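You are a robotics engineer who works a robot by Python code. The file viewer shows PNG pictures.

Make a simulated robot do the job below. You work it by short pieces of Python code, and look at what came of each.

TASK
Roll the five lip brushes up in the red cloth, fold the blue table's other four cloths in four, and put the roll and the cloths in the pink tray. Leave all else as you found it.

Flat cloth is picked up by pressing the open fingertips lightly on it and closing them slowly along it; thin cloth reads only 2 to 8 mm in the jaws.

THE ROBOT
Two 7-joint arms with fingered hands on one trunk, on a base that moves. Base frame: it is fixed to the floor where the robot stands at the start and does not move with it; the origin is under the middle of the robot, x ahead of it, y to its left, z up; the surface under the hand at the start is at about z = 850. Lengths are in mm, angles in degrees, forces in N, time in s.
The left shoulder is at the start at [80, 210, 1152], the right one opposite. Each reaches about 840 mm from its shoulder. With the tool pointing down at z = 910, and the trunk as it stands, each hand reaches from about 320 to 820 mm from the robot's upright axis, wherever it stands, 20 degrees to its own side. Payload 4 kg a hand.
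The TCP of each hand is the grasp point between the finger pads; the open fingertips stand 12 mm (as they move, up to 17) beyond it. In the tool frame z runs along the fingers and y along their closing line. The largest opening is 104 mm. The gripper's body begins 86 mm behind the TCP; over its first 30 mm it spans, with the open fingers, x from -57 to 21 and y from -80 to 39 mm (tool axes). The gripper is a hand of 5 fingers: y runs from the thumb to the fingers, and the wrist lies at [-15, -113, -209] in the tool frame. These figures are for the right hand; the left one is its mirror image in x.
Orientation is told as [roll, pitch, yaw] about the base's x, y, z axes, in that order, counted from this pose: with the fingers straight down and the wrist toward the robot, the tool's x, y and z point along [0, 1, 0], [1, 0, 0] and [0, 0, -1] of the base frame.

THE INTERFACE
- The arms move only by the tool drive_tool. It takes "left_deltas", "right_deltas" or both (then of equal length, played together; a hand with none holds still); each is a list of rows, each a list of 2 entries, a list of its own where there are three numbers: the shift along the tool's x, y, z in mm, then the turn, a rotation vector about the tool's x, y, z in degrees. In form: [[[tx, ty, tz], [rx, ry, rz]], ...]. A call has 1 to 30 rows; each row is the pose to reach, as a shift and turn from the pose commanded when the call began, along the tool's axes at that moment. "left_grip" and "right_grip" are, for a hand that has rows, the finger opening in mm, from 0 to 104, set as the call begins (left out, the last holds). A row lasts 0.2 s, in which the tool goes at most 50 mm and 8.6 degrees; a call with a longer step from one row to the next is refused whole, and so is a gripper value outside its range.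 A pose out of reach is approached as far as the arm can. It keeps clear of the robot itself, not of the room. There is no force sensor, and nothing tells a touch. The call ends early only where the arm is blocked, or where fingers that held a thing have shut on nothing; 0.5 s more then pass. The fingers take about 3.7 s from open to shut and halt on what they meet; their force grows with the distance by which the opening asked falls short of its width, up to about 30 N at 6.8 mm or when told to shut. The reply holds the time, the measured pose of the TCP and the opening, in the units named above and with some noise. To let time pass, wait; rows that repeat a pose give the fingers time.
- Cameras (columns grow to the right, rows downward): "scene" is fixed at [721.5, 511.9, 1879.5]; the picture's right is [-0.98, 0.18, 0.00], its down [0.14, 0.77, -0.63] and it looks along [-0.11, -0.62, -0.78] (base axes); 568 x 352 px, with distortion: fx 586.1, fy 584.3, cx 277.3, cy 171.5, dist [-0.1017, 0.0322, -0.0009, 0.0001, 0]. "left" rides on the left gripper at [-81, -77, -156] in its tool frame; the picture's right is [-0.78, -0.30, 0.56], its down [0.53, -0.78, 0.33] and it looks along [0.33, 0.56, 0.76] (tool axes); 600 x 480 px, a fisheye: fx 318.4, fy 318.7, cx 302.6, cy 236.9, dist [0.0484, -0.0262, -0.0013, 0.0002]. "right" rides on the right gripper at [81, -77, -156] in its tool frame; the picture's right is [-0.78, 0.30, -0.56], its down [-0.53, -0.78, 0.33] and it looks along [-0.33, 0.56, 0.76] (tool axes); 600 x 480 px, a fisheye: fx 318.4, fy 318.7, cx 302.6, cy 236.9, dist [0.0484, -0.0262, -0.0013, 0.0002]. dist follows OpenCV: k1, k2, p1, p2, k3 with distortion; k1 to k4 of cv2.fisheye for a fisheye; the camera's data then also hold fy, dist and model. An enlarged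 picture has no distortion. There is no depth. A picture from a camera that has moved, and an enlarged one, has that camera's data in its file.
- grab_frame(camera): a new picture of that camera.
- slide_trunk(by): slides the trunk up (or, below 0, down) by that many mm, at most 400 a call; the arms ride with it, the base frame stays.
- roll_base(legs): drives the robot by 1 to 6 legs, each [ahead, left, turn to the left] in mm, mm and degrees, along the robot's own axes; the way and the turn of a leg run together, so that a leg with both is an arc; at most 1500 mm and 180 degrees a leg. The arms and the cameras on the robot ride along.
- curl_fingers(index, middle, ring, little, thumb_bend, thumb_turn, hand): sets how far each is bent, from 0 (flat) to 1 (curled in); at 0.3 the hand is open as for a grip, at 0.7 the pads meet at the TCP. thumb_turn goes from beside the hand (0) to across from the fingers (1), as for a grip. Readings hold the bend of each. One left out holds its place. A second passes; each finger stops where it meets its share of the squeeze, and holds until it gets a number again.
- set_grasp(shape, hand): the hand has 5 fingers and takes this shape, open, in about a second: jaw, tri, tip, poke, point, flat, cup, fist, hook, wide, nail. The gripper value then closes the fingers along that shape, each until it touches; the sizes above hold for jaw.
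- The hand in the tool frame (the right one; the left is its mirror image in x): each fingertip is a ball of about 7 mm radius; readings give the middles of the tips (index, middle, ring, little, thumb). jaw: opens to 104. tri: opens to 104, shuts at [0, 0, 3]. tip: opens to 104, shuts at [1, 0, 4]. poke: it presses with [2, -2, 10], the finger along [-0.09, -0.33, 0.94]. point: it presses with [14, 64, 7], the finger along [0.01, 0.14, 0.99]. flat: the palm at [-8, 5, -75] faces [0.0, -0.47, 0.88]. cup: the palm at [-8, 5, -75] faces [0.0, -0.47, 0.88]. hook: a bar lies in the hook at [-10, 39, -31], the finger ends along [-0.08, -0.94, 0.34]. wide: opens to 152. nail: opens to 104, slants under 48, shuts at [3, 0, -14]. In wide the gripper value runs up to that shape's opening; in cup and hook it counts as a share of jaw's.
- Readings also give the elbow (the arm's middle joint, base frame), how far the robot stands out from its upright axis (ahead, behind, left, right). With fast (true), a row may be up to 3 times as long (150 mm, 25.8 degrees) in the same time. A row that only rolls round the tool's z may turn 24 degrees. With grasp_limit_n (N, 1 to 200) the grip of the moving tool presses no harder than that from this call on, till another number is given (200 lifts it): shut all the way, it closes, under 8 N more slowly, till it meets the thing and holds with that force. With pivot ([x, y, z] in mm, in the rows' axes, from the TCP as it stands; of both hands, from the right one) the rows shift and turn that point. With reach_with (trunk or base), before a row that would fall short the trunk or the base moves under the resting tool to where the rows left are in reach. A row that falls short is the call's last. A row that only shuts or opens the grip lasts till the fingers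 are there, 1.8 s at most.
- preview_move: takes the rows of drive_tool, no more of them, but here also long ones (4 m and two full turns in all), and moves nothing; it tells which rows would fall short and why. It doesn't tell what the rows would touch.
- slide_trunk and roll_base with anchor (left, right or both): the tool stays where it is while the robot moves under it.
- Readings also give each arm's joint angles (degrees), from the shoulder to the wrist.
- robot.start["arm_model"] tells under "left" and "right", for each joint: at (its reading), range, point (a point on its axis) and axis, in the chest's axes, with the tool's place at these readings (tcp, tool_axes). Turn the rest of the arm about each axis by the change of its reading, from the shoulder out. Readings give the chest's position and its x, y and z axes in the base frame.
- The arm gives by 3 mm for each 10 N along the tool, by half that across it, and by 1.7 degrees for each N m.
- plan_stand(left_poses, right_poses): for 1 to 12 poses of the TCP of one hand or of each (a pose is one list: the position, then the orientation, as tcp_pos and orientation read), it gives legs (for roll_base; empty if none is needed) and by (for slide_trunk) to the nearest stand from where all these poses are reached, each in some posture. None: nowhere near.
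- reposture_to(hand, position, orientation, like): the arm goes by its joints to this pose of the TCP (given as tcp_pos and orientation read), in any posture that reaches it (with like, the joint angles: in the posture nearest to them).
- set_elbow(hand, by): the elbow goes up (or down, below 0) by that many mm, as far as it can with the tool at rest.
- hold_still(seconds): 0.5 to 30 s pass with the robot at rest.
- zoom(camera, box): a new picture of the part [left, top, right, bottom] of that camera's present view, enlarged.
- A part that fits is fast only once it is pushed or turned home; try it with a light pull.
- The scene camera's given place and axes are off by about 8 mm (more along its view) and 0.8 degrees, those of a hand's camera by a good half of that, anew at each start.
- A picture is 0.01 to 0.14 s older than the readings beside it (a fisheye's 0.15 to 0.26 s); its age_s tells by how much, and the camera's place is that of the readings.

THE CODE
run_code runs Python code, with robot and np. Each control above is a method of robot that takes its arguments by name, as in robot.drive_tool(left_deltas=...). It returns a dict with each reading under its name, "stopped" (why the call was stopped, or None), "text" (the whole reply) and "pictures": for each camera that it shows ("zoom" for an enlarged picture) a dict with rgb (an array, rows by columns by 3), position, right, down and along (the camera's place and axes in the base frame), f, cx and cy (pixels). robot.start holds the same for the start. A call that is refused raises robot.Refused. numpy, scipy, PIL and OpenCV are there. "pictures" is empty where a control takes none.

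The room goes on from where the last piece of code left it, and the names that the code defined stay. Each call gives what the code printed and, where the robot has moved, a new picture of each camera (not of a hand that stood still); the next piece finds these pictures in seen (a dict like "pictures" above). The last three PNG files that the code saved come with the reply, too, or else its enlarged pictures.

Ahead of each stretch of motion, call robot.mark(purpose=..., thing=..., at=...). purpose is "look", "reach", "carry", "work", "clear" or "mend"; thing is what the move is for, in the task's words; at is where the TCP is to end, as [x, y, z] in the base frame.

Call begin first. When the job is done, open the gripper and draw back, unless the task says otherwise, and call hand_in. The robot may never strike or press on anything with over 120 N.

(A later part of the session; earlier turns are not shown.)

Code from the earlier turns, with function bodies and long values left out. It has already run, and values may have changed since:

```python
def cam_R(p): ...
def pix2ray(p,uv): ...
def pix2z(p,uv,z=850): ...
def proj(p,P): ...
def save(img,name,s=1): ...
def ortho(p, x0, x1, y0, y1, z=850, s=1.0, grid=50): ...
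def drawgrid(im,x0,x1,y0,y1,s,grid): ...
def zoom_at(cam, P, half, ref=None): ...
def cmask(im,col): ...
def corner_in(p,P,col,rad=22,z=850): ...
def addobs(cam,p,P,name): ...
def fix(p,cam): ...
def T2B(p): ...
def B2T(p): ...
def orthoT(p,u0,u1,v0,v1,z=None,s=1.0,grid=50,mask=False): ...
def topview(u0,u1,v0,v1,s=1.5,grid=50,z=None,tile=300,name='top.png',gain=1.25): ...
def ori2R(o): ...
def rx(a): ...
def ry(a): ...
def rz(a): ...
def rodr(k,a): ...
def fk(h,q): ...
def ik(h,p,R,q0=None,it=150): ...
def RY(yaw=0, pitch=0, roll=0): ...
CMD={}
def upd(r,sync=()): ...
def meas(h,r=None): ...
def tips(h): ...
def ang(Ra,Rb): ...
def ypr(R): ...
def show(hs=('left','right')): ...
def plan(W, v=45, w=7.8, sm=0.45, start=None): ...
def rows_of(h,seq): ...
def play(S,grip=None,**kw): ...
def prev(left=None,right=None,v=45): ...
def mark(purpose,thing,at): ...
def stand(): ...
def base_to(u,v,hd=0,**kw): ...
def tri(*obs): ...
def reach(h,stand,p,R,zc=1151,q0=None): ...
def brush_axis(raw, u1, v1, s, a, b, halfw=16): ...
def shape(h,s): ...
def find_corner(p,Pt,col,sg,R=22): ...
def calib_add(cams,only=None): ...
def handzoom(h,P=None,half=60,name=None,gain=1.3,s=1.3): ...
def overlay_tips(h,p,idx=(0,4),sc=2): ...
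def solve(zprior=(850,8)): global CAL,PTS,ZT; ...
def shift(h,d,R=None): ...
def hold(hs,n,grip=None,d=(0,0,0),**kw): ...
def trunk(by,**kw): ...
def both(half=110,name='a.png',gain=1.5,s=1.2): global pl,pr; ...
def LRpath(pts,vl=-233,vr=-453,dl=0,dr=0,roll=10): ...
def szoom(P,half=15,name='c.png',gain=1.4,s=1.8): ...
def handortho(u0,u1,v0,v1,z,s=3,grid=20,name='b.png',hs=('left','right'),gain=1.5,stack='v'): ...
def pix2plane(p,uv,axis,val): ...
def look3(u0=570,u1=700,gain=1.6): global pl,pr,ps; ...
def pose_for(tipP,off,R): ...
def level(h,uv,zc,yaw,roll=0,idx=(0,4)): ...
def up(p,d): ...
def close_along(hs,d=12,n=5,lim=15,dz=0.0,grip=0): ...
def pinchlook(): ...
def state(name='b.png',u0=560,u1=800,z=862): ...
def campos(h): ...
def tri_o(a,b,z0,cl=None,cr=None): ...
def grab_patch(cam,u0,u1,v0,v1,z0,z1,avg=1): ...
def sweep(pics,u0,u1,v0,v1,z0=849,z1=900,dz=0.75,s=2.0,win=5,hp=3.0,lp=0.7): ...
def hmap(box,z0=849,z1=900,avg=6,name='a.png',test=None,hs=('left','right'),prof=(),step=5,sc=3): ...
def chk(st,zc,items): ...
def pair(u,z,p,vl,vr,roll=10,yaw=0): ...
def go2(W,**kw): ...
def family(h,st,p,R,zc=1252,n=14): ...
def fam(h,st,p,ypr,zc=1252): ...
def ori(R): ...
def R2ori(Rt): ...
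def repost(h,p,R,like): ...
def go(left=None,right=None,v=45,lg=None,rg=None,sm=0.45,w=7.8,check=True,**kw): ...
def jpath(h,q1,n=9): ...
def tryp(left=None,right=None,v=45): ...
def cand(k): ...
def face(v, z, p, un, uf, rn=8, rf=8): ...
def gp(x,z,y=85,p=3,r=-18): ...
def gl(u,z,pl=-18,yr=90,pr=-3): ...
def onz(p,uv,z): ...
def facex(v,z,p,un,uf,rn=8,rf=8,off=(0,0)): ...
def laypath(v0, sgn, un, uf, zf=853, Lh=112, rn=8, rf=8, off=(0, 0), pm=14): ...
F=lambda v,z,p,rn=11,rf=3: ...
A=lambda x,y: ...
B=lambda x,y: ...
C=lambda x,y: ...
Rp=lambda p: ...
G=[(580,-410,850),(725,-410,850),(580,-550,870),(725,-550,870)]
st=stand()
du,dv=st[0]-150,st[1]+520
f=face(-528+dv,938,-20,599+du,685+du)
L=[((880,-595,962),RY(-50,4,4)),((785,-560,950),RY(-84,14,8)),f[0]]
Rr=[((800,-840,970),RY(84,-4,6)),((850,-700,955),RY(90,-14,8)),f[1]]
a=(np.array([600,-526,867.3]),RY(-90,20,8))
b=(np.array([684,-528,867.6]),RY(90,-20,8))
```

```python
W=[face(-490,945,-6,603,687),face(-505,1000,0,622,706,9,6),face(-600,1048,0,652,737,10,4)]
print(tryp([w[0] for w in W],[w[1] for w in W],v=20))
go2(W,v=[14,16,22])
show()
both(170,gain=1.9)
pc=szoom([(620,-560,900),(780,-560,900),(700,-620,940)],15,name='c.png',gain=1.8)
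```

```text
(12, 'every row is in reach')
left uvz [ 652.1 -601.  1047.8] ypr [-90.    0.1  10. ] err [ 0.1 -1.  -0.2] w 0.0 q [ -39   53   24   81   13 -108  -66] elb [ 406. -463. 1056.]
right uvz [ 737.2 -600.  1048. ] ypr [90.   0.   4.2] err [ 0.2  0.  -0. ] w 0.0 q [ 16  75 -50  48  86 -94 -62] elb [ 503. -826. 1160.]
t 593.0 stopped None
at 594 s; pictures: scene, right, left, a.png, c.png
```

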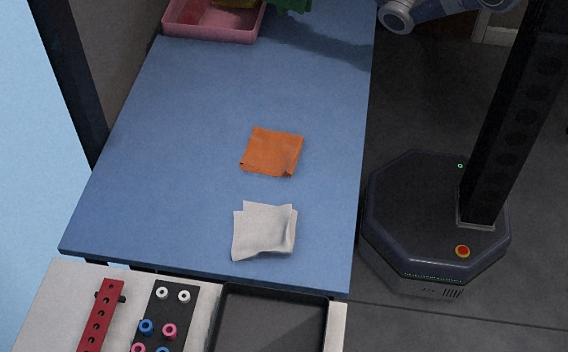

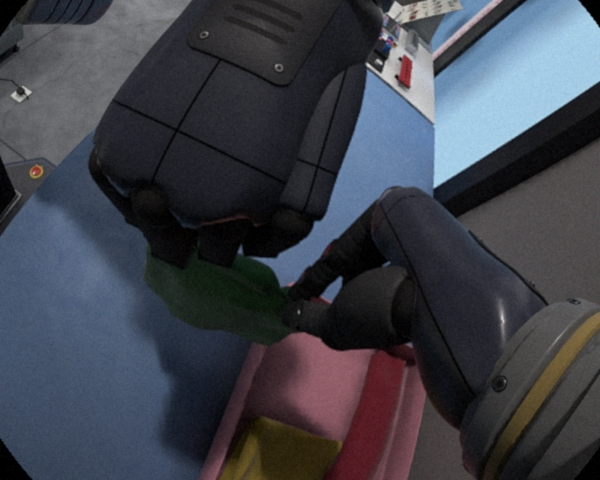

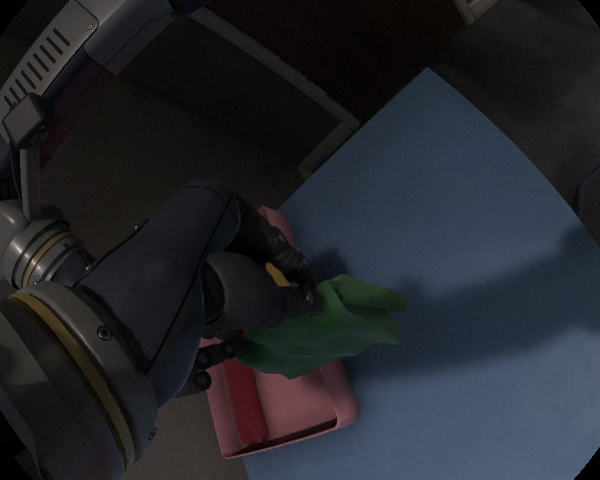

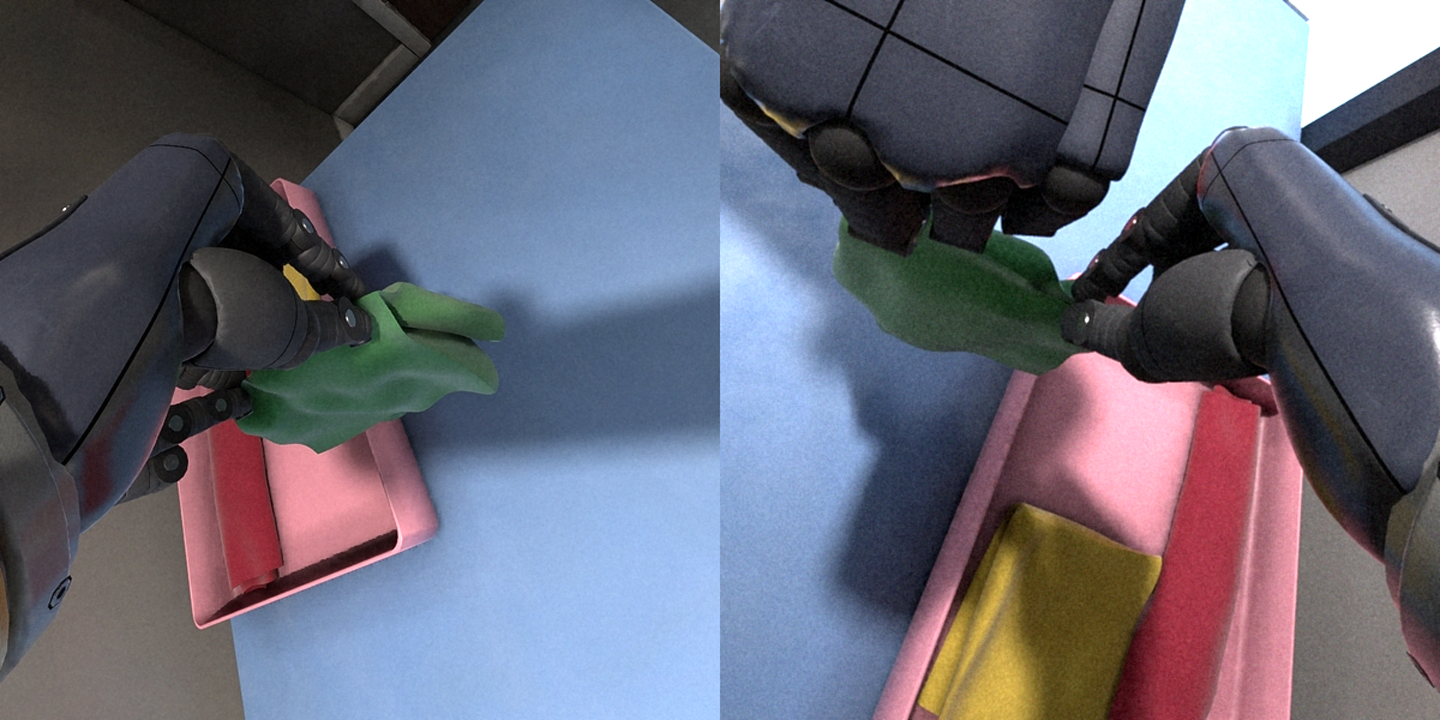

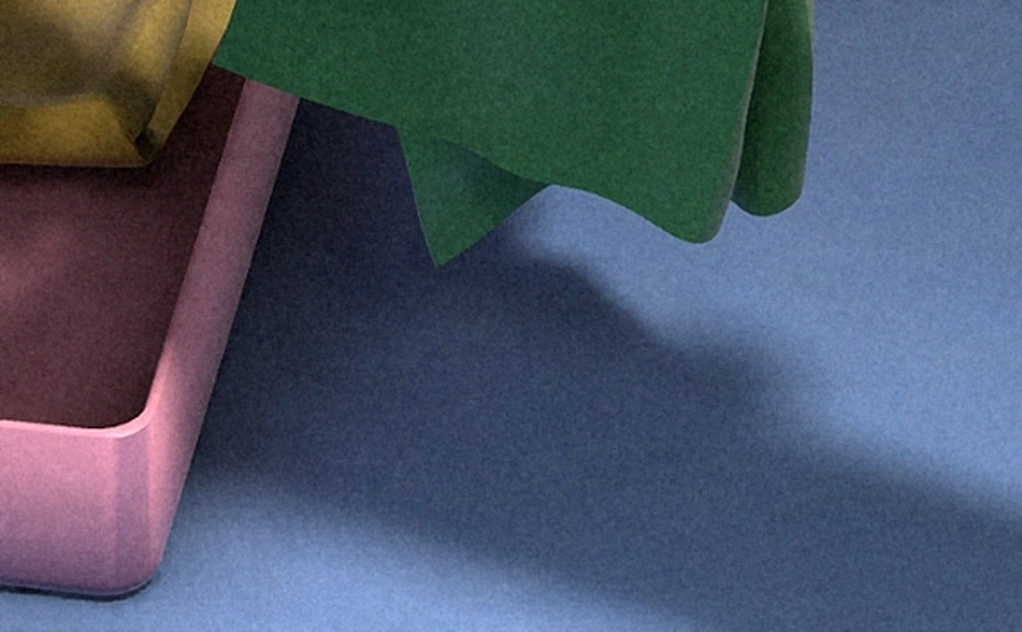

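```python
H=[(630,-600,1050),(760,-600,1050),(630,-600,900),(760,-600,900)]
pa=handzoom('left',H,15,name='a.png',gain=3.0,s=1.5)
pb=handzoom('right',H,15,name='b.png',gain=3.0,s=1.5)
pc=szoom([(620,-560,900),(780,-560,900),(700,-620,940)],15,name=None)
for v in (-585,-600,-615):
    def onv(p,uv,v):
        d=pix2ray(p,[uv])[0]; o=B2T(p['position']); e=B2T(p['position']+d)-o; t=(v-o[1])/e[1]; return (o+t*e).round(0)
    print(v,[onv(pc,(x/1.8,y/1.8),v) for x,y in [(213,63),(437,266),(700,242),(770,215)]])
```

```text
-585 [array([ 774., -585.,  954.]), array([ 721., -585.,  904.]), array([ 658., -585.,  919.]), array([ 642., -585.,  928.])]
-600 [array([ 777., -600.,  944.]), array([ 723., -600.,  893.]), array([ 660., -600.,  908.]), array([ 644., -600.,  917.])]
-615 [array([ 780., -615.,  933.]), array([ 726., -615.,  882.]), array([ 662., -615.,  897.]), array([ 645., -615.,  907.])]
at 594 s; pictures: a.png, b.png
```

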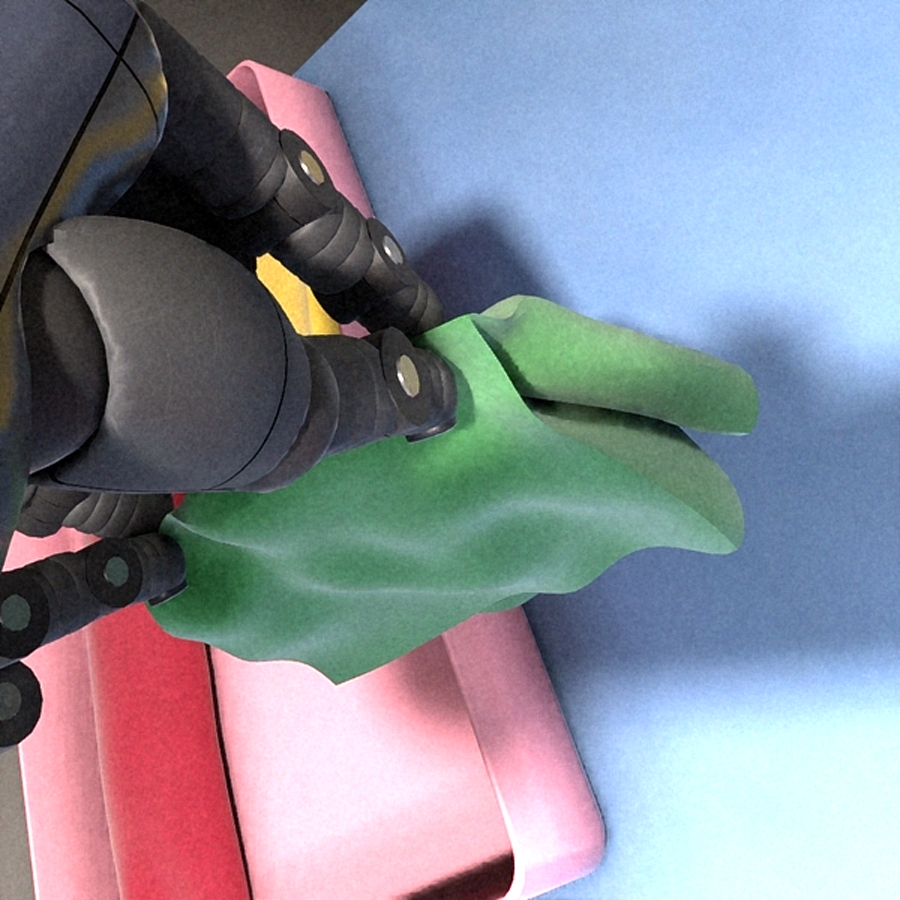

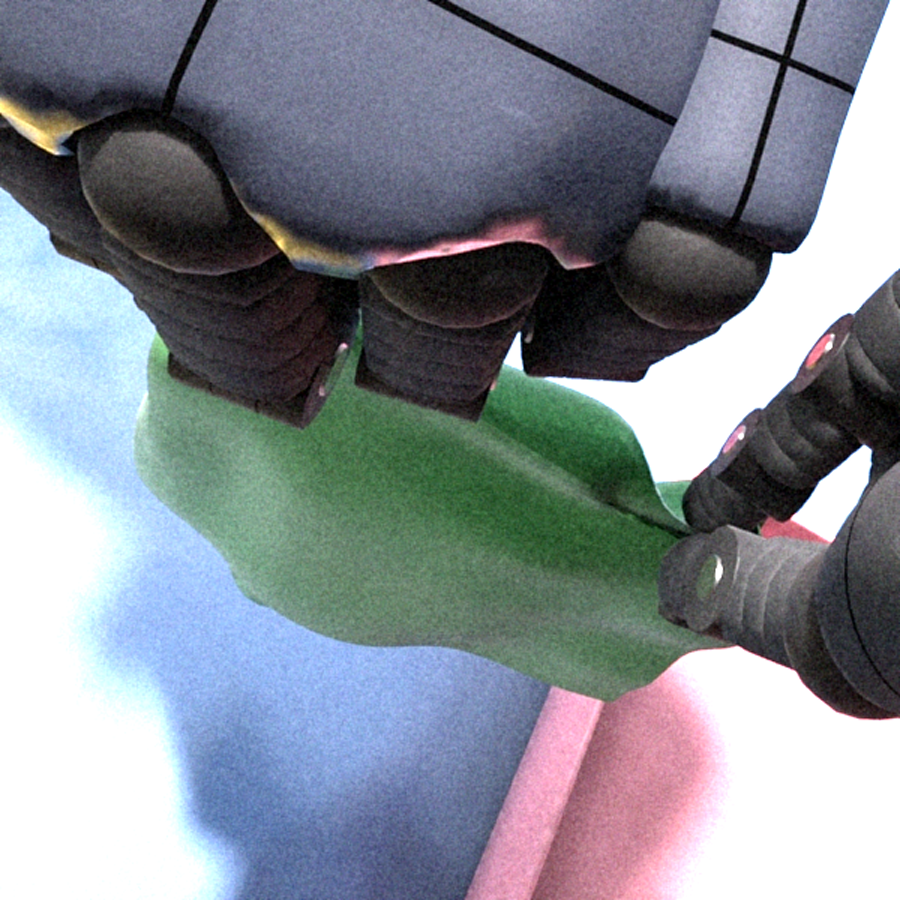

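```python
A=lambda x,y:(pa,(x/1.5,y/1.5)); B=lambda x,y:(pb,(x/1.5,y/1.5)); C=lambda x,y:(pc,(x/1.8,y/1.8))
print('+v closed',tri(A(735,548),C(700,242)))
print('-v closed',tri(A(750,430),C(770,215)),tri(A(750,430),B(140,460)))
print('+v outer corner',tri(A(336,683),C(213,63)))
print('inner corner',tri(A(525,603),C(437,266)),tri(A(500,611),C(437,266)),tri(B(262,604),C(437,266)))
print('crest near',tri(A(472,315),B(165,335)))
print(tips('left')[[0,4]].round(1),tips('right')[[0,4]].round(1))
for v in (-605,-615,-625): print(onv(pb,(610/1.5,700/1.5),v),onv(pb,(262/1.5,604/1.5),v))
W=[face(-600,1048,0,652,737,10,4)]
for z,uf,rf in [(1000,734,14),(985,728,20),(975,722,25),(960,715,30)]:
    print(z,tryp([CMD['left']],[((uf,-600,z),RY(90,0,rf))],v=15))
```

```text
+v closed (array([ 657.1, -563.1,  935.5]), [1.4, 1.4])
-v closed (array([ 643.3, -587.2,  927.1]), [0.9, 0.9]) (array([ 644.6, -595.6,  912.5]), [6.7, 6.7])
+v outer corner (array([ 772.2, -575.8,  961. ]), [0.1, 0.1])
inner corner (array([ 725. , -576.6,  916.9]), [7.7, 7.7]) (array([ 727.1, -575.2,  921.2]), [11.3, 11.3]) (array([ 704.6, -610.2,  885.5]), [20.4, 20.4])
crest near (array([ 643.4, -608.7, 1026.1]), [3.0, 3.0])
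[[ 649.7 -607.4 1041.5]
 [ 653.7 -592.8 1043.2]] [[ 734.6 -595.4 1044.8]
 [ 737.9 -609.8 1044.2]]
[ 773. -605.  926.] [ 687. -605.  848.]
[ 759. -615.  965.] [ 684. -615.  897.]
[ 744. -625. 1004.] [ 681. -625.  946.]
1000 (5, 'every row is in reach')
985 (6, 'every row is in reach')
975 (6, 'every row is in reach')
960 (7, 'right hand would fall short: row 6, 7 (row 6: joint 4 at its end (1 is at the shoulder); short by 4.0 mm and 1.0 degrees; the last pose is in reach with the trunk moved b')
at 594 s; pictures: scene
```

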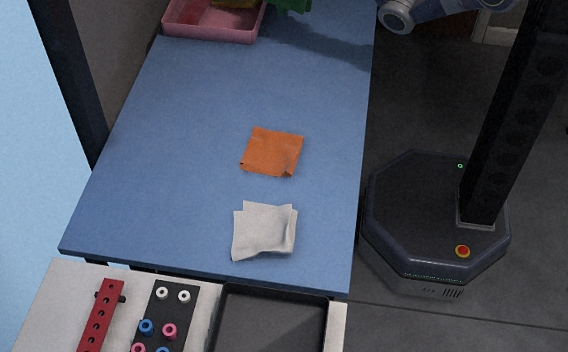

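```python
mark('mend','green cloth',(730,-598,995))
go(right=[((735,-599,1030),RY(90,0,9)),((731,-598,1010),RY(90,0,15))],v=8)
pc0=szoom([(620,-560,900),(780,-560,900),(700,-620,940)],15,name='b.png',gain=2.2)
hold(['right'],4,32,d=(-2,0,-14),grasp_limit_n=200)
show()
both(130,gain=2.6)
pc=szoom([(620,-560,900),(780,-560,900),(700,-620,940)],15,name='c.png',gain=2.2)
```

```text
left uvz [ 652.  -601.3 1047.7] ypr [-90.    0.1  10. ] err [-0.  -1.3 -0.3] w 0.0 q [ -39   53   24   81   13 -108  -66] elb [ 405. -463. 1056.]
right uvz [ 729.5 -598.   995.6] ypr [90.   0.1 14.9] err [ 0.5 -0.  -0.4] w 30.8 q [ 10  74 -51  32  88 -97 -66] elb [ 509. -799. 1157.]
t 597.2 stopped None
at 598 s; pictures: scene, right, b.png, a.png, c.png
```

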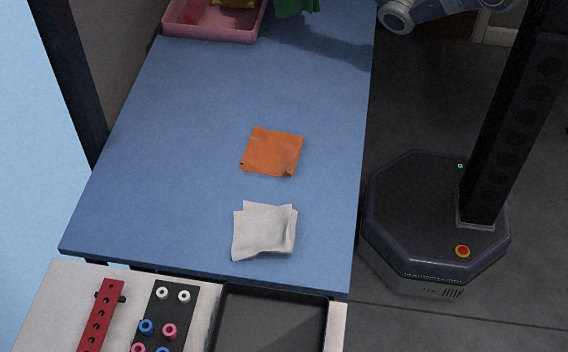

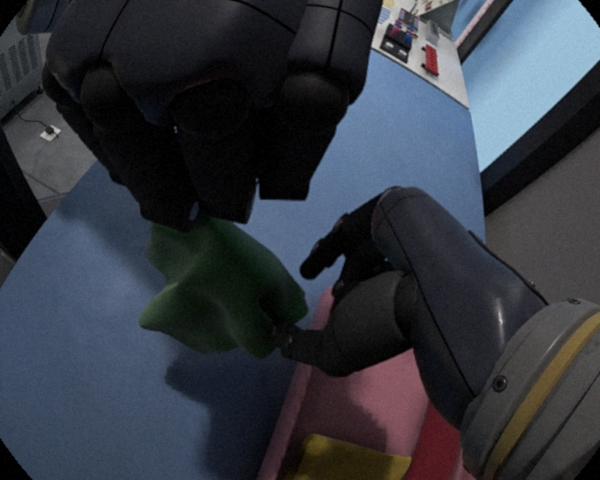

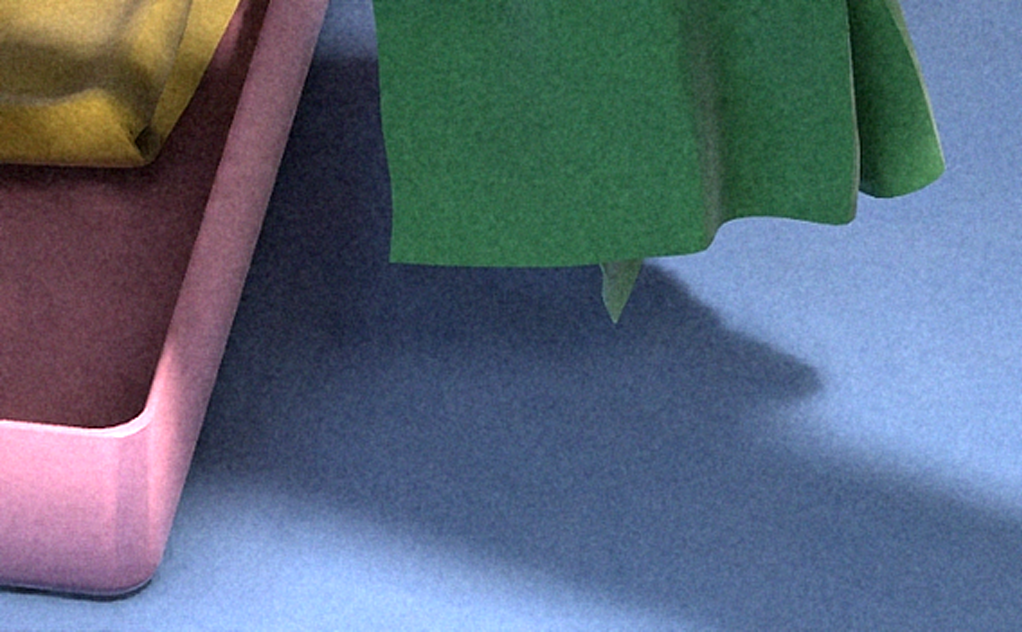

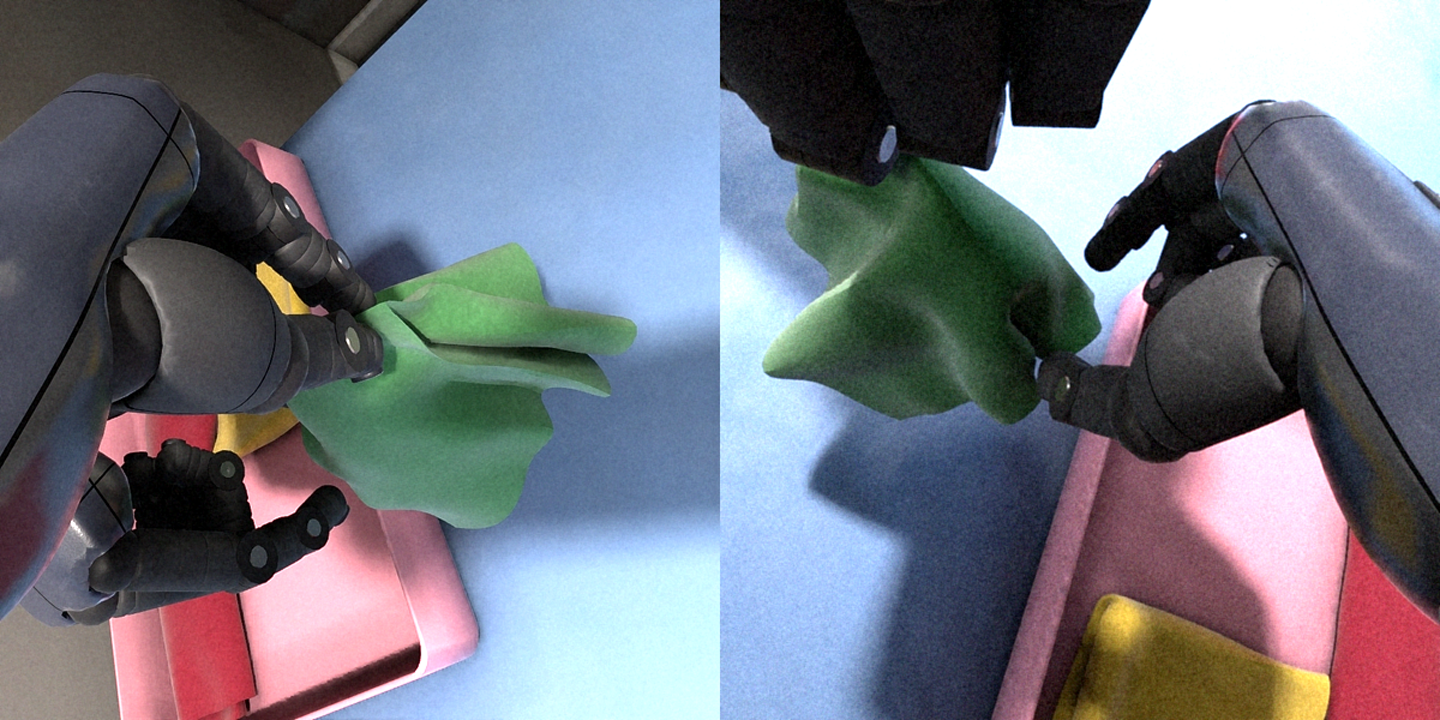

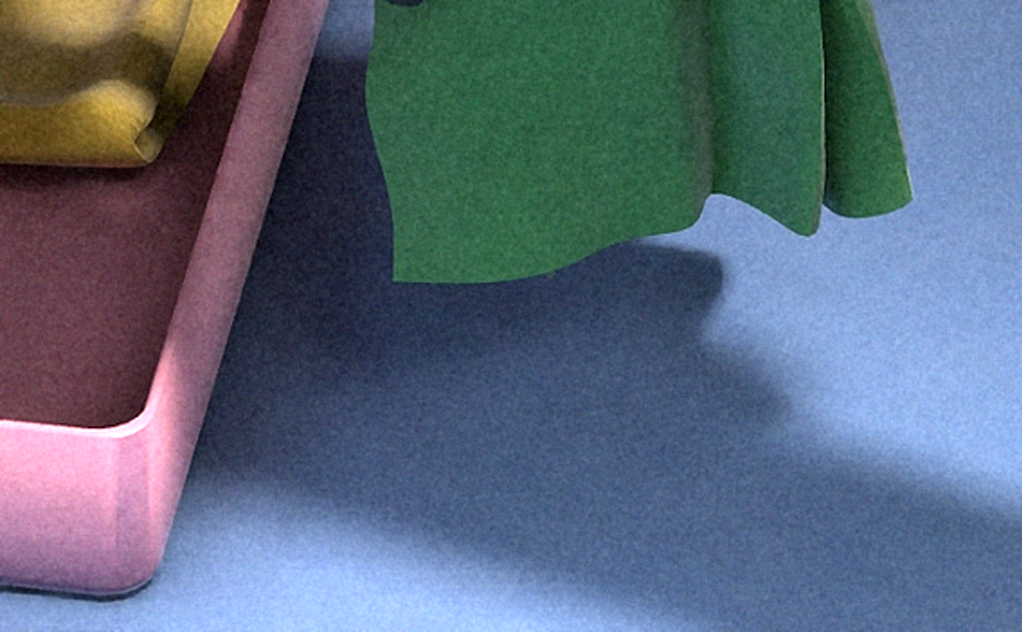

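```python
L=[((650,-560,1046),RY(-70,0,6)),((645,-505,1043),RY(-30,0,-4)),((640,-470,1040),RY(0,0,-10))]
Rr=[((755,-640,1010),RY(80,0,16)),((715,-670,995),RY(40,0,35)),((645,-610,965),RY(0,0,55))]
print(tryp(L,Rr,v=20))
mark('mend','green cloth',(640,-520,930))
go(L,Rr,v=22,w=6,rg=26)
show()
H=[(590,-470,1045),(690,-470,1045),(590,-420,880),(690,-540,880)]
pa=handzoom('left',H,25,name='a.png',gain=2.6,s=1.5)
pb=handzoom('right',H,25,name='b.png',gain=2.6,s=1.5)
pc=szoom(H,15,name='c.png',gain=2.0)
```

```text
(15, 'every row is in reach')
left uvz [ 640.4 -470.3 1039.1] ypr [  0.1   0.1 -10. ] err [ 0.4 -0.3 -0.9] w 0.0 q [ -50   40   37  110  -22 -101    2] elb [ 339. -458. 1010.]
right uvz [ 645.  -610.2  964.7] ypr [-0.2  0.2 55. ] err [-0.  -0.2 -0.3] w 24.1 q [ 56  14 -54 101  58 -65  18] elb [ 252. -794.  957.]
t 602.7 stopped None
at 604 s; pictures: scene, right, left, a.png, b.png, c.png
```

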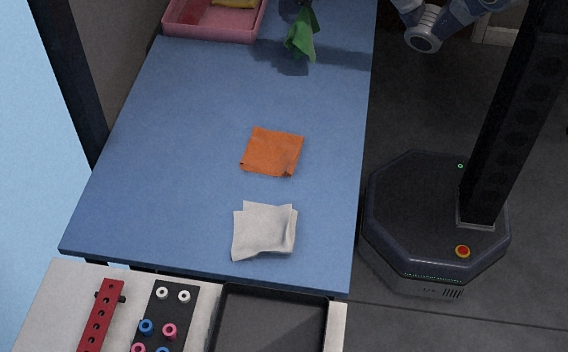

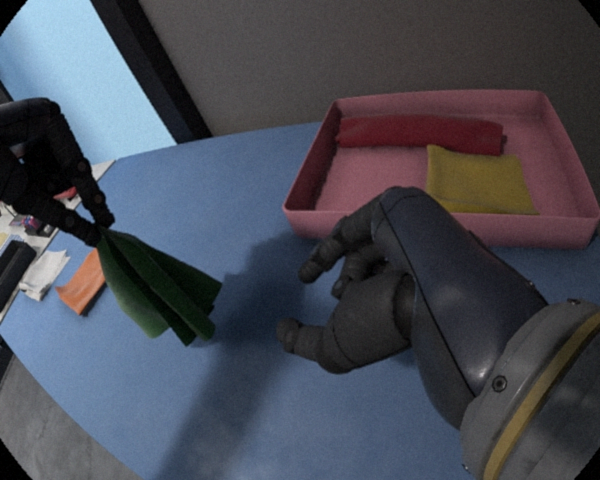

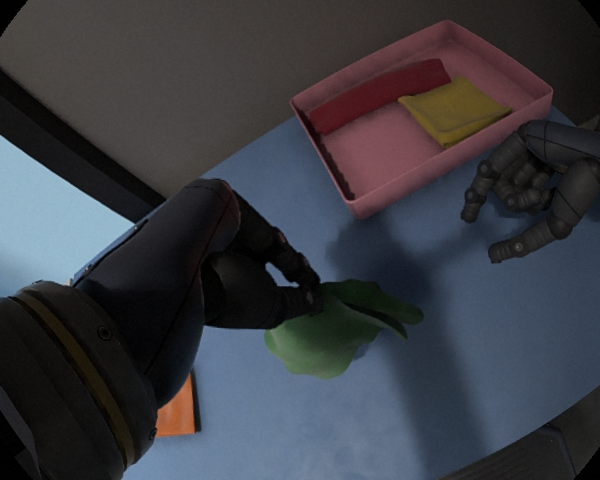

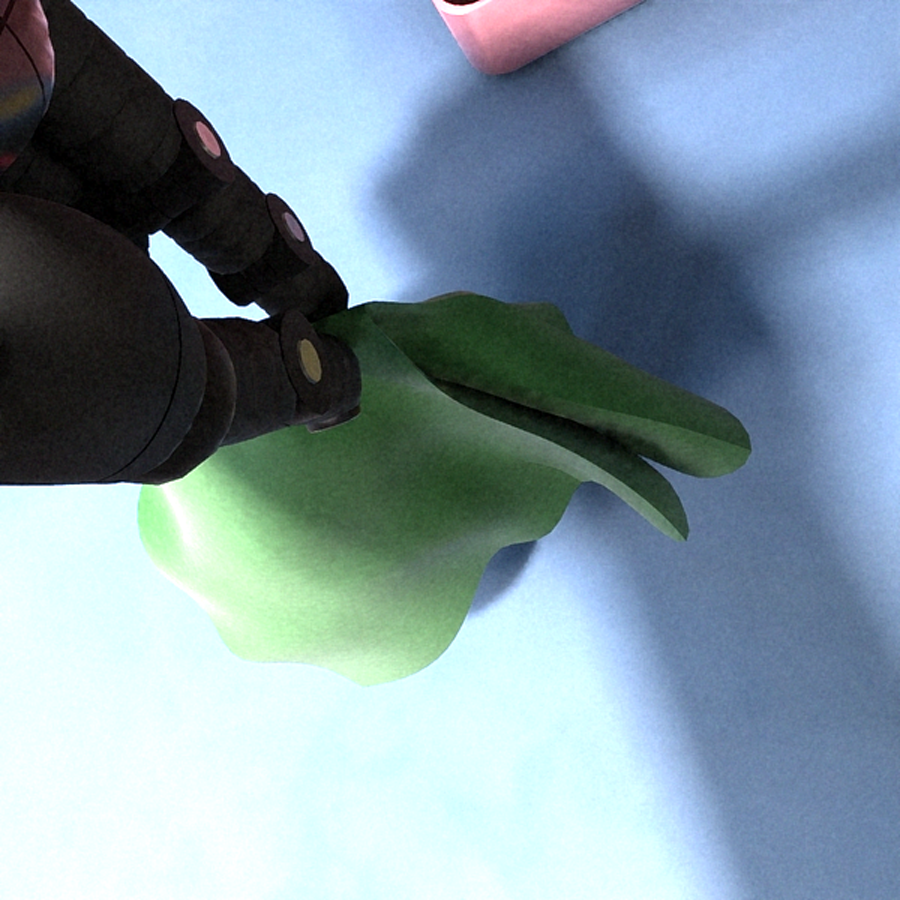

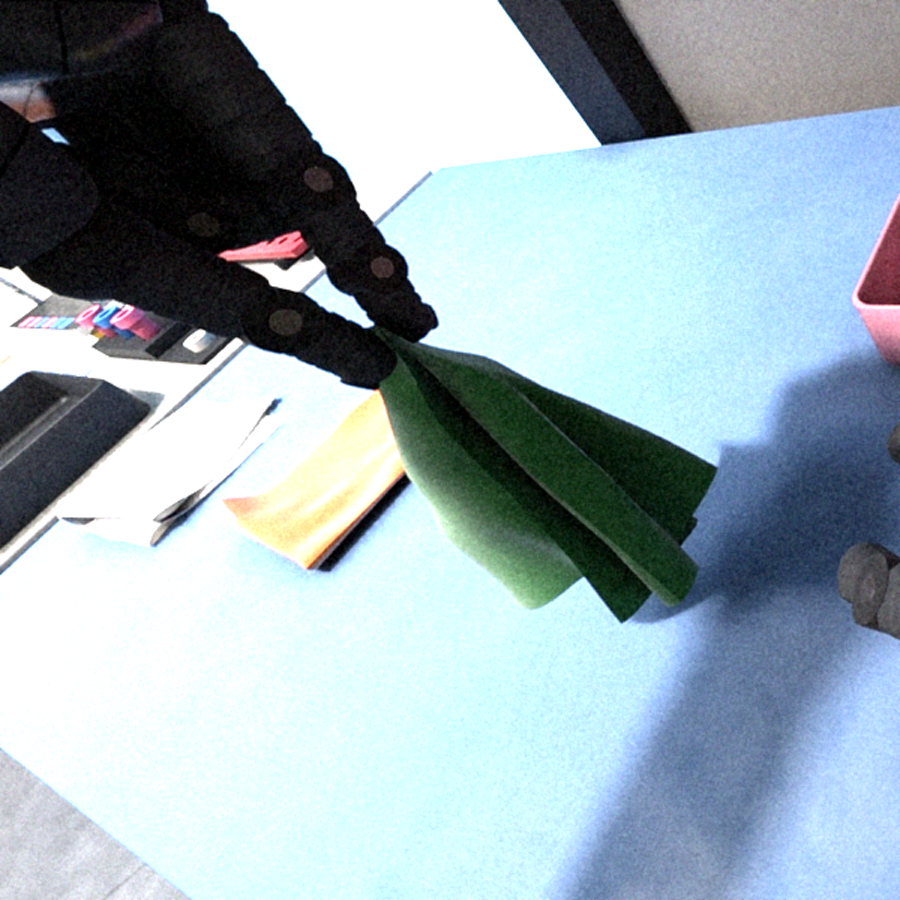

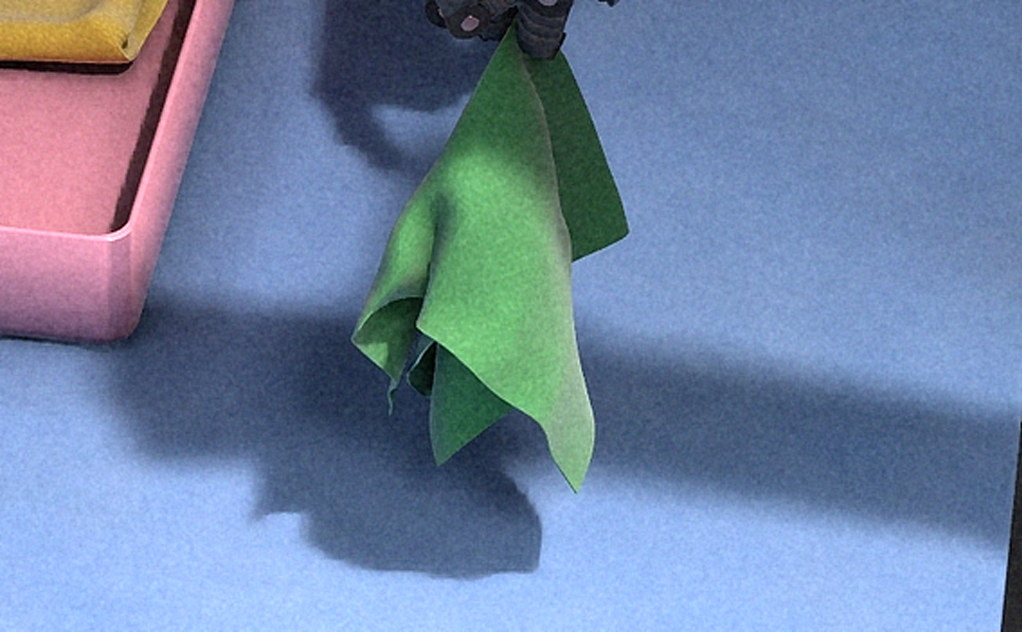

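```python
A=lambda x,y:(pa,(x/1.5,y/1.5)); B=lambda x,y:(pb,(x/1.5,y/1.5)); C=lambda x,y:(pc,(x/1.8,y/1.8))
print('near tube end',tri(A(686,540),B(622,622),C(628,233)))
print('near tube, back',tri(A(580,483),B(583,575)),tri(A(640,458),B(650,592)))
print('far tube end',tri(A(742,468),B(675,605)),tri(A(750,445),B(697,570)),tri(A(715,477),B(662,600)))
print('far lobe',tri(A(555,305),B(717,467)))
print('near lobe',tri(A(540,540),B(535,608)))
print('apex',tri(A(365,303),B(395,345)))
T=[(600,-490,910),(680,-490,910),(600,-550,960),(680,-550,960)]
qa=handzoom('left',T,10,name='a.png',gain=3.2,s=1.5)
qb=handzoom('right',T,10,name='b.png',gain=3.8,s=1.5)
```

```text
near tube end (array([ 601.4, -508.5,  930.8]), [0.5, 0.2, 0.5])
near tube, back (array([ 614.8, -493.9,  943.9]), [4.5, 4.5]) (array([ 619.1, -507.1,  924.4]), [4.3, 4.3])
far tube end (array([ 610.8, -526.7,  930.9]), [0.0, 0.0]) (array([ 618.5, -531.2,  933.5]), [4.4, 4.4]) (array([ 611.4, -520.5,  930.9]), [0.0, 0.0])
far lobe (array([ 668.7, -505.4,  920.5]), [0.2, 0.2])
near lobe (array([ 604. , -480.8,  944. ]), [7.8, 7.8])
apex (array([ 637.5, -483.8, 1036.4]), [2.2, 2.2])
at 604 s; pictures: a.png, b.png
```

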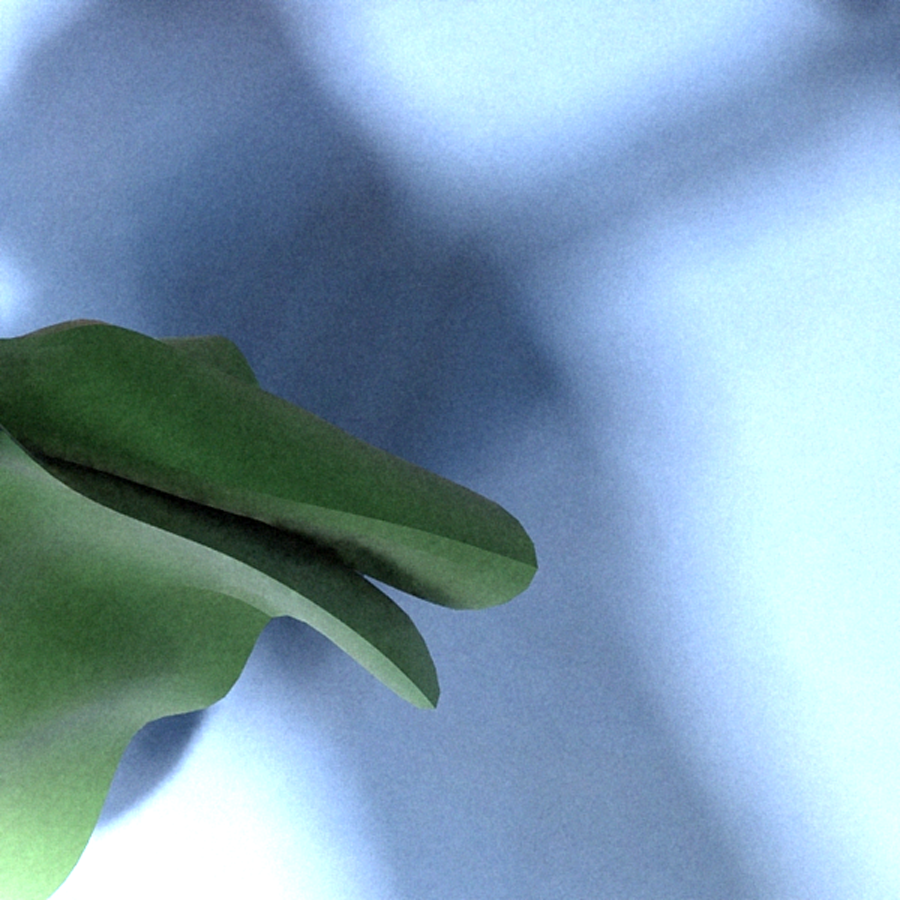

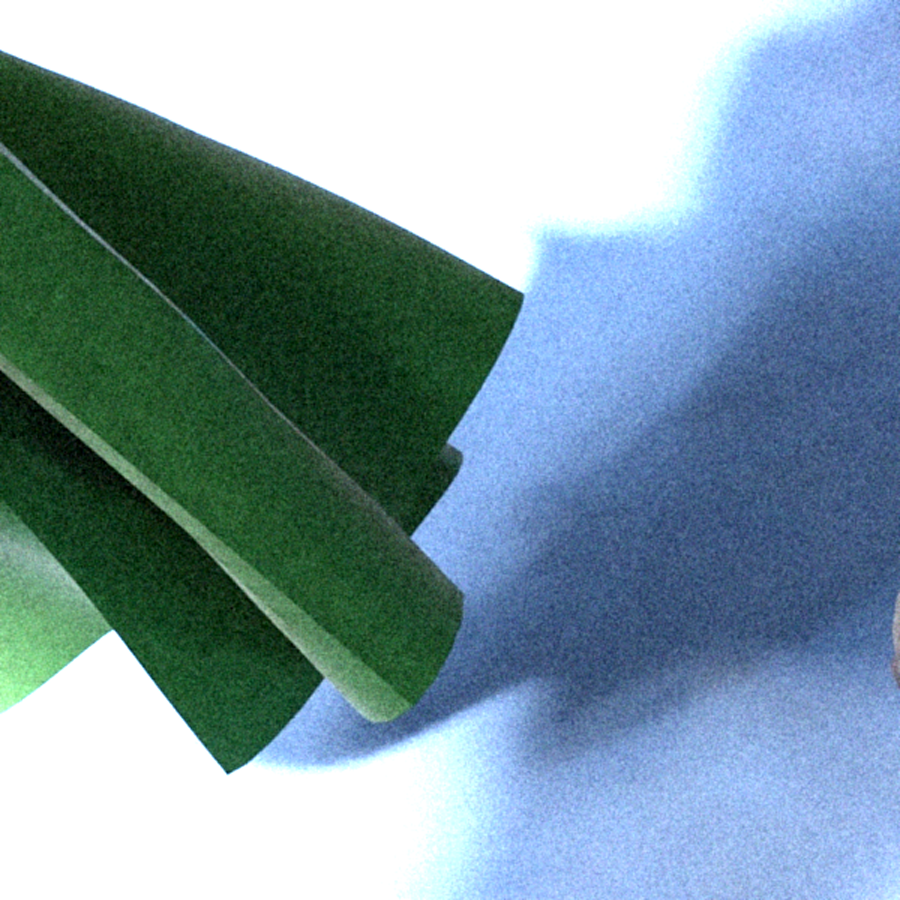

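```python
Rg=RY(-22,0,64); tg=np.array([617.5,-519,943.]); zt=Rg[:,2]; print(zt.round(2))
Wr=[(tg-zt*45,RY(-18,0,62)),(tg-zt*15,Rg),(tg,Rg)]
print(tryp(None,Wr,v=15))
go(right=Wr,v=[20,12,6],w=6)
show(); print(tips('right')[[0,4]].round(1))
T=[(585,-490,910),(660,-490,910),(585,-550,970),(660,-550,970)]
qa=handzoom('left',T,10,name='a.png',gain=3.0,s=1.3)
qb=handzoom('right',T,10,name='b.png',gain=3.4,s=1.3)
```

```text
[ 0.34  0.83 -0.44]
(9, 'every row is in reach')
left uvz [ 640.2 -469.9 1039.5] ypr [ -0.    0.1 -10. ] err [ 0.2  0.1 -0.5] w 0.0 q [ -50   40   37  110  -22 -101    2] elb [ 339. -459. 1010.]
right uvz [ 617.7 -518.3  943.3] ypr [-22.    0.   63.8] err [0.2 0.7 0.3] w 24.1 q [ 59 -27 -57 109  31 -41  14] elb [ 142. -616.  989.]
t 606.5 stopped None
[[ 638.  -522.5  941.8]
 [ 599.5 -508.1  941.9]]
at 607 s; pictures: scene, right, a.png, b.png
```

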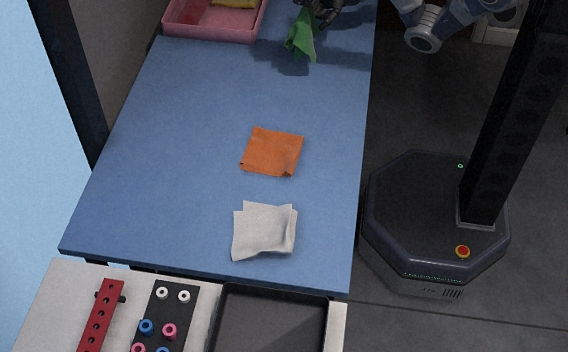

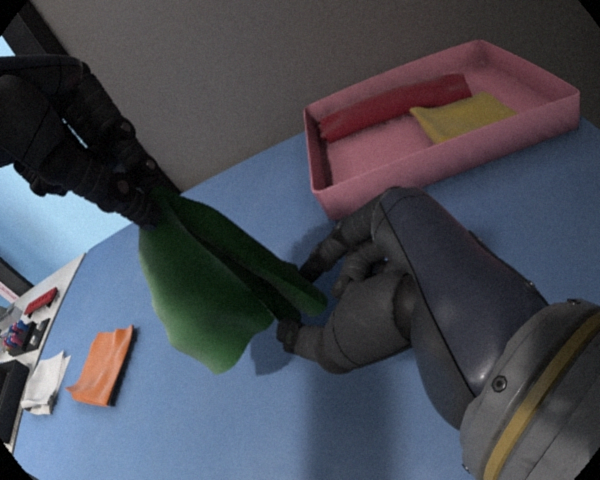

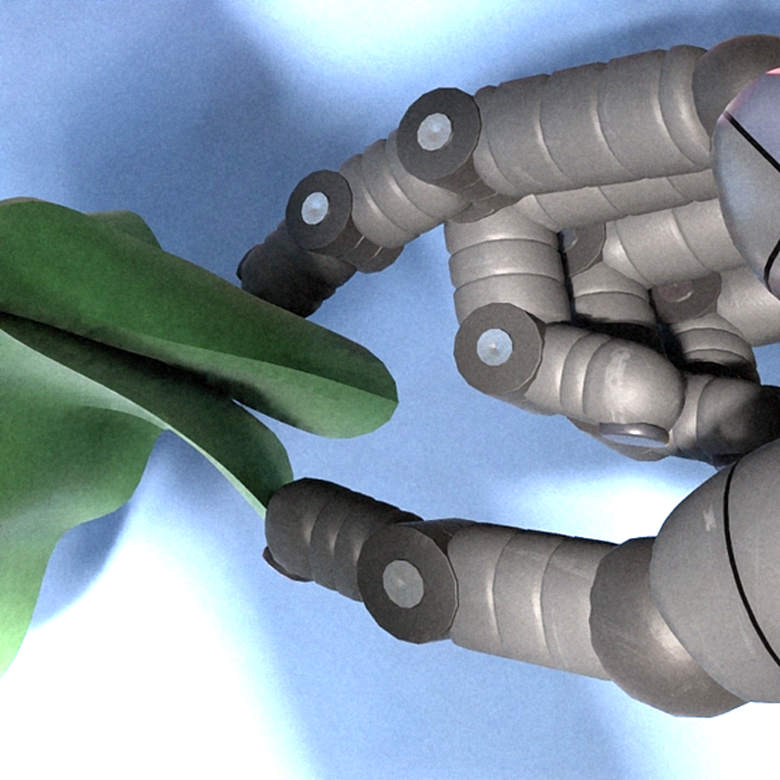

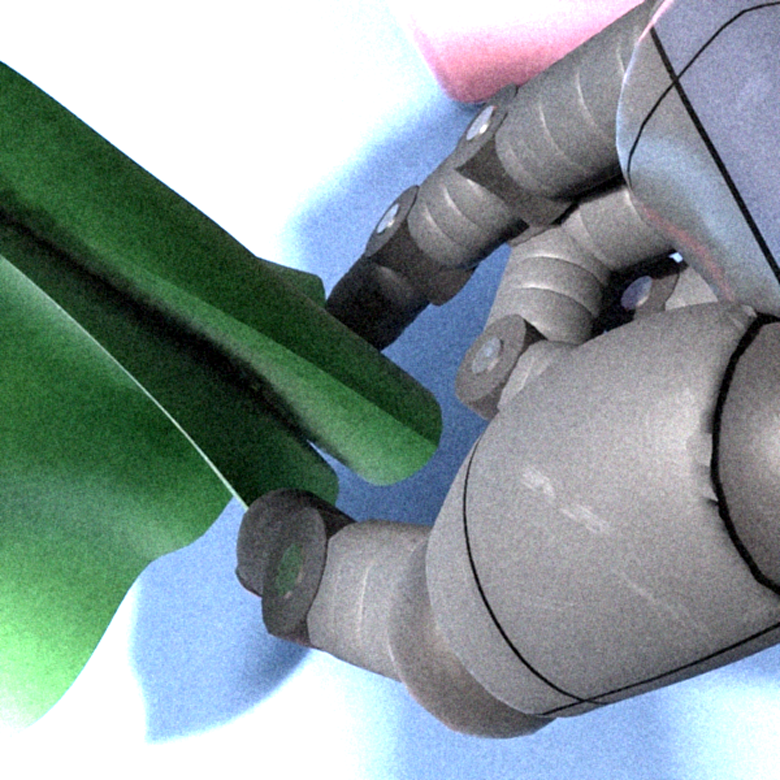

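```python
go(right=[(tg-zt*5+[0,-1,0],Rg)],v=5)
hold(['right'],3,0,grasp_limit_n=10)
show(['right']); print(tips('right')[[0,4]].round(1))
qa=handzoom('left',T,10,name='a.png',gain=3.0,s=1.3)
qb=handzoom('right',T,10,name='b.png',gain=3.4,s=1.3)
```

```text
right uvz [ 616.  -523.6  945.6] ypr [-22.    0.   63.9] err [0.2 0.6 0.4] w 0.0 q [ 58 -27 -56 110  32 -42  14] elb [ 141. -617.  989.]
t 609.9 stopped None
[[ 622.3 -520.2  945.8]
 [ 609.6 -517.5  944.8]]
at 610 s; pictures: scene, right, a.png, b.png
```

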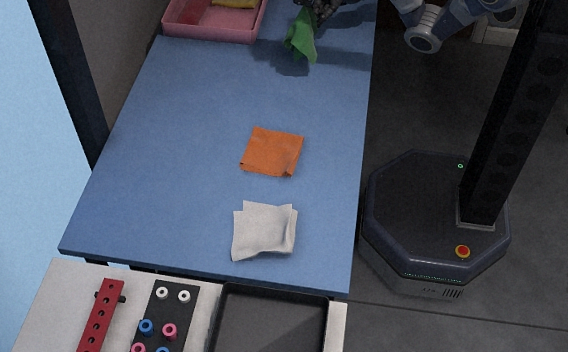

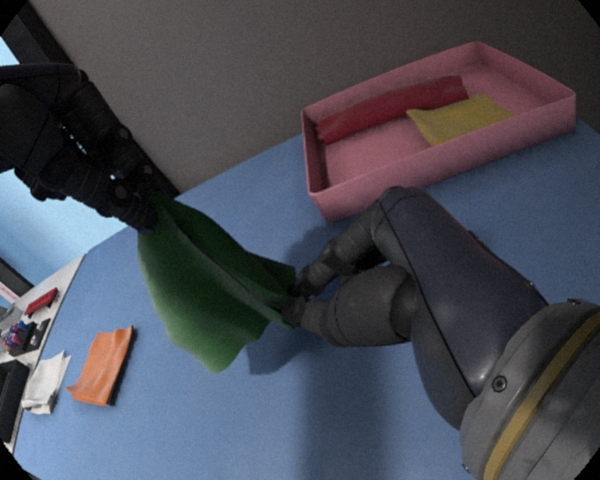

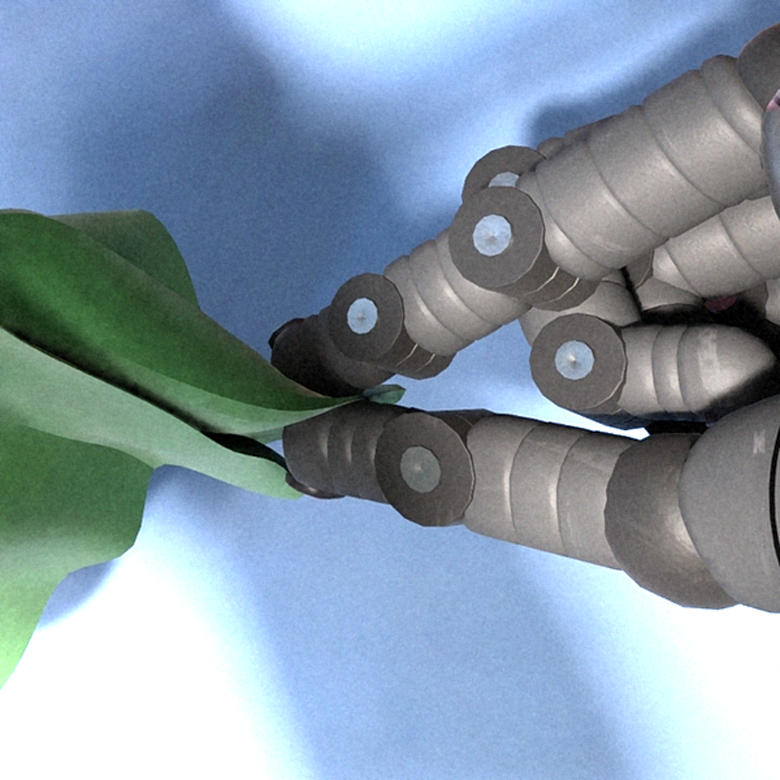

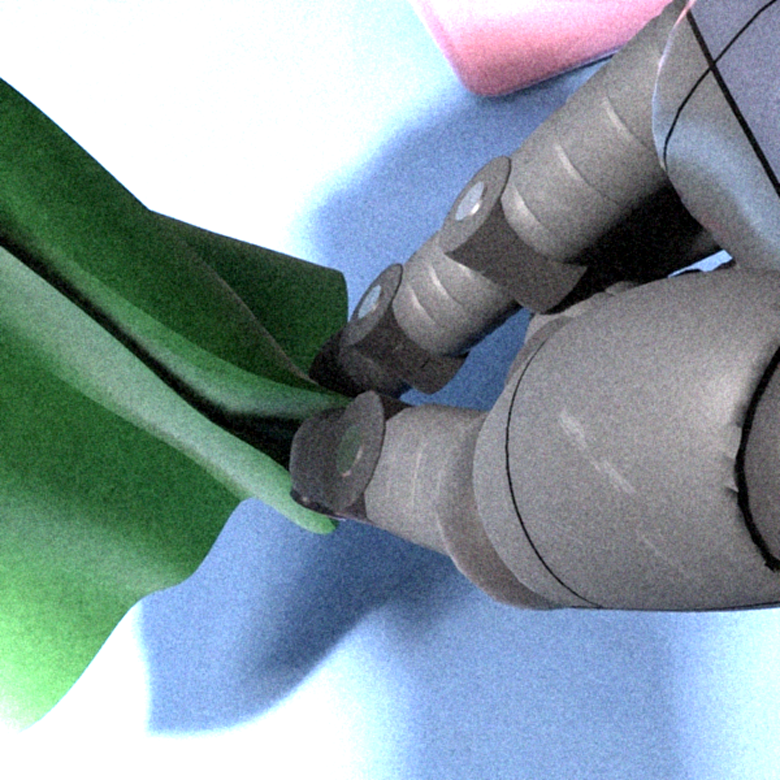

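```python
Rr=[((622,-555,985),RY(-15,-3,48)),((636,-572,1045),RY(-6,-12,25)),((645,-550,1100),RY(0,-22,8))]
L=[((640,-468,1038),RY(0,0,-14)),((640,-467,1036),RY(0,-4,-28)),((640,-476,1028),RY(0,-8,-45))]
for a,b in zip(L,Rr): print(np.linalg.norm(np.array(a[0])-b[0]).round(0))
print(np.linalg.norm(meas('left')[0]-meas('right')[0]))
L3=L+[((640,-430,1000),RY(0,-8,-55)),((640,-440,950),RY(0,0,-65))]; R3=Rr+[((650,-545,1140),RY(0,-28,2)),((650,-545,1170),RY(0,-30,0))]
print(tryp(L3,R3,v=15))
go(L,Rr,v=15,w=6)
show()
both(200,gain=2.0)
pc=szoom([(590,-420,880),(690,-540,880),(640,-470,1040)],25,name='c.png',gain=2.0)
```

```text
103.0
105.0
103.0
110.81087491758188
(20, 'every row is in reach')
left uvz [ 640.2 -475.2 1028. ] ypr [  0.2  -7.8 -45.2] err [ 0.2  0.8 -0. ] w 0.0 q [-52  22  61 114  26 -84   6] elb [ 283. -408.  970.]
right uvz [ 645.  -549.6 1099.3] ypr [  0.1 -22.    7.9] err [-0.   0.4 -0.7] w 0.0 q [  99  -50 -118  119  -38  -73  -12] elb [ 249. -509. 1052.]
t 613.8 stopped None
at 614 s; pictures: scene, right, left, a.png, c.png
```

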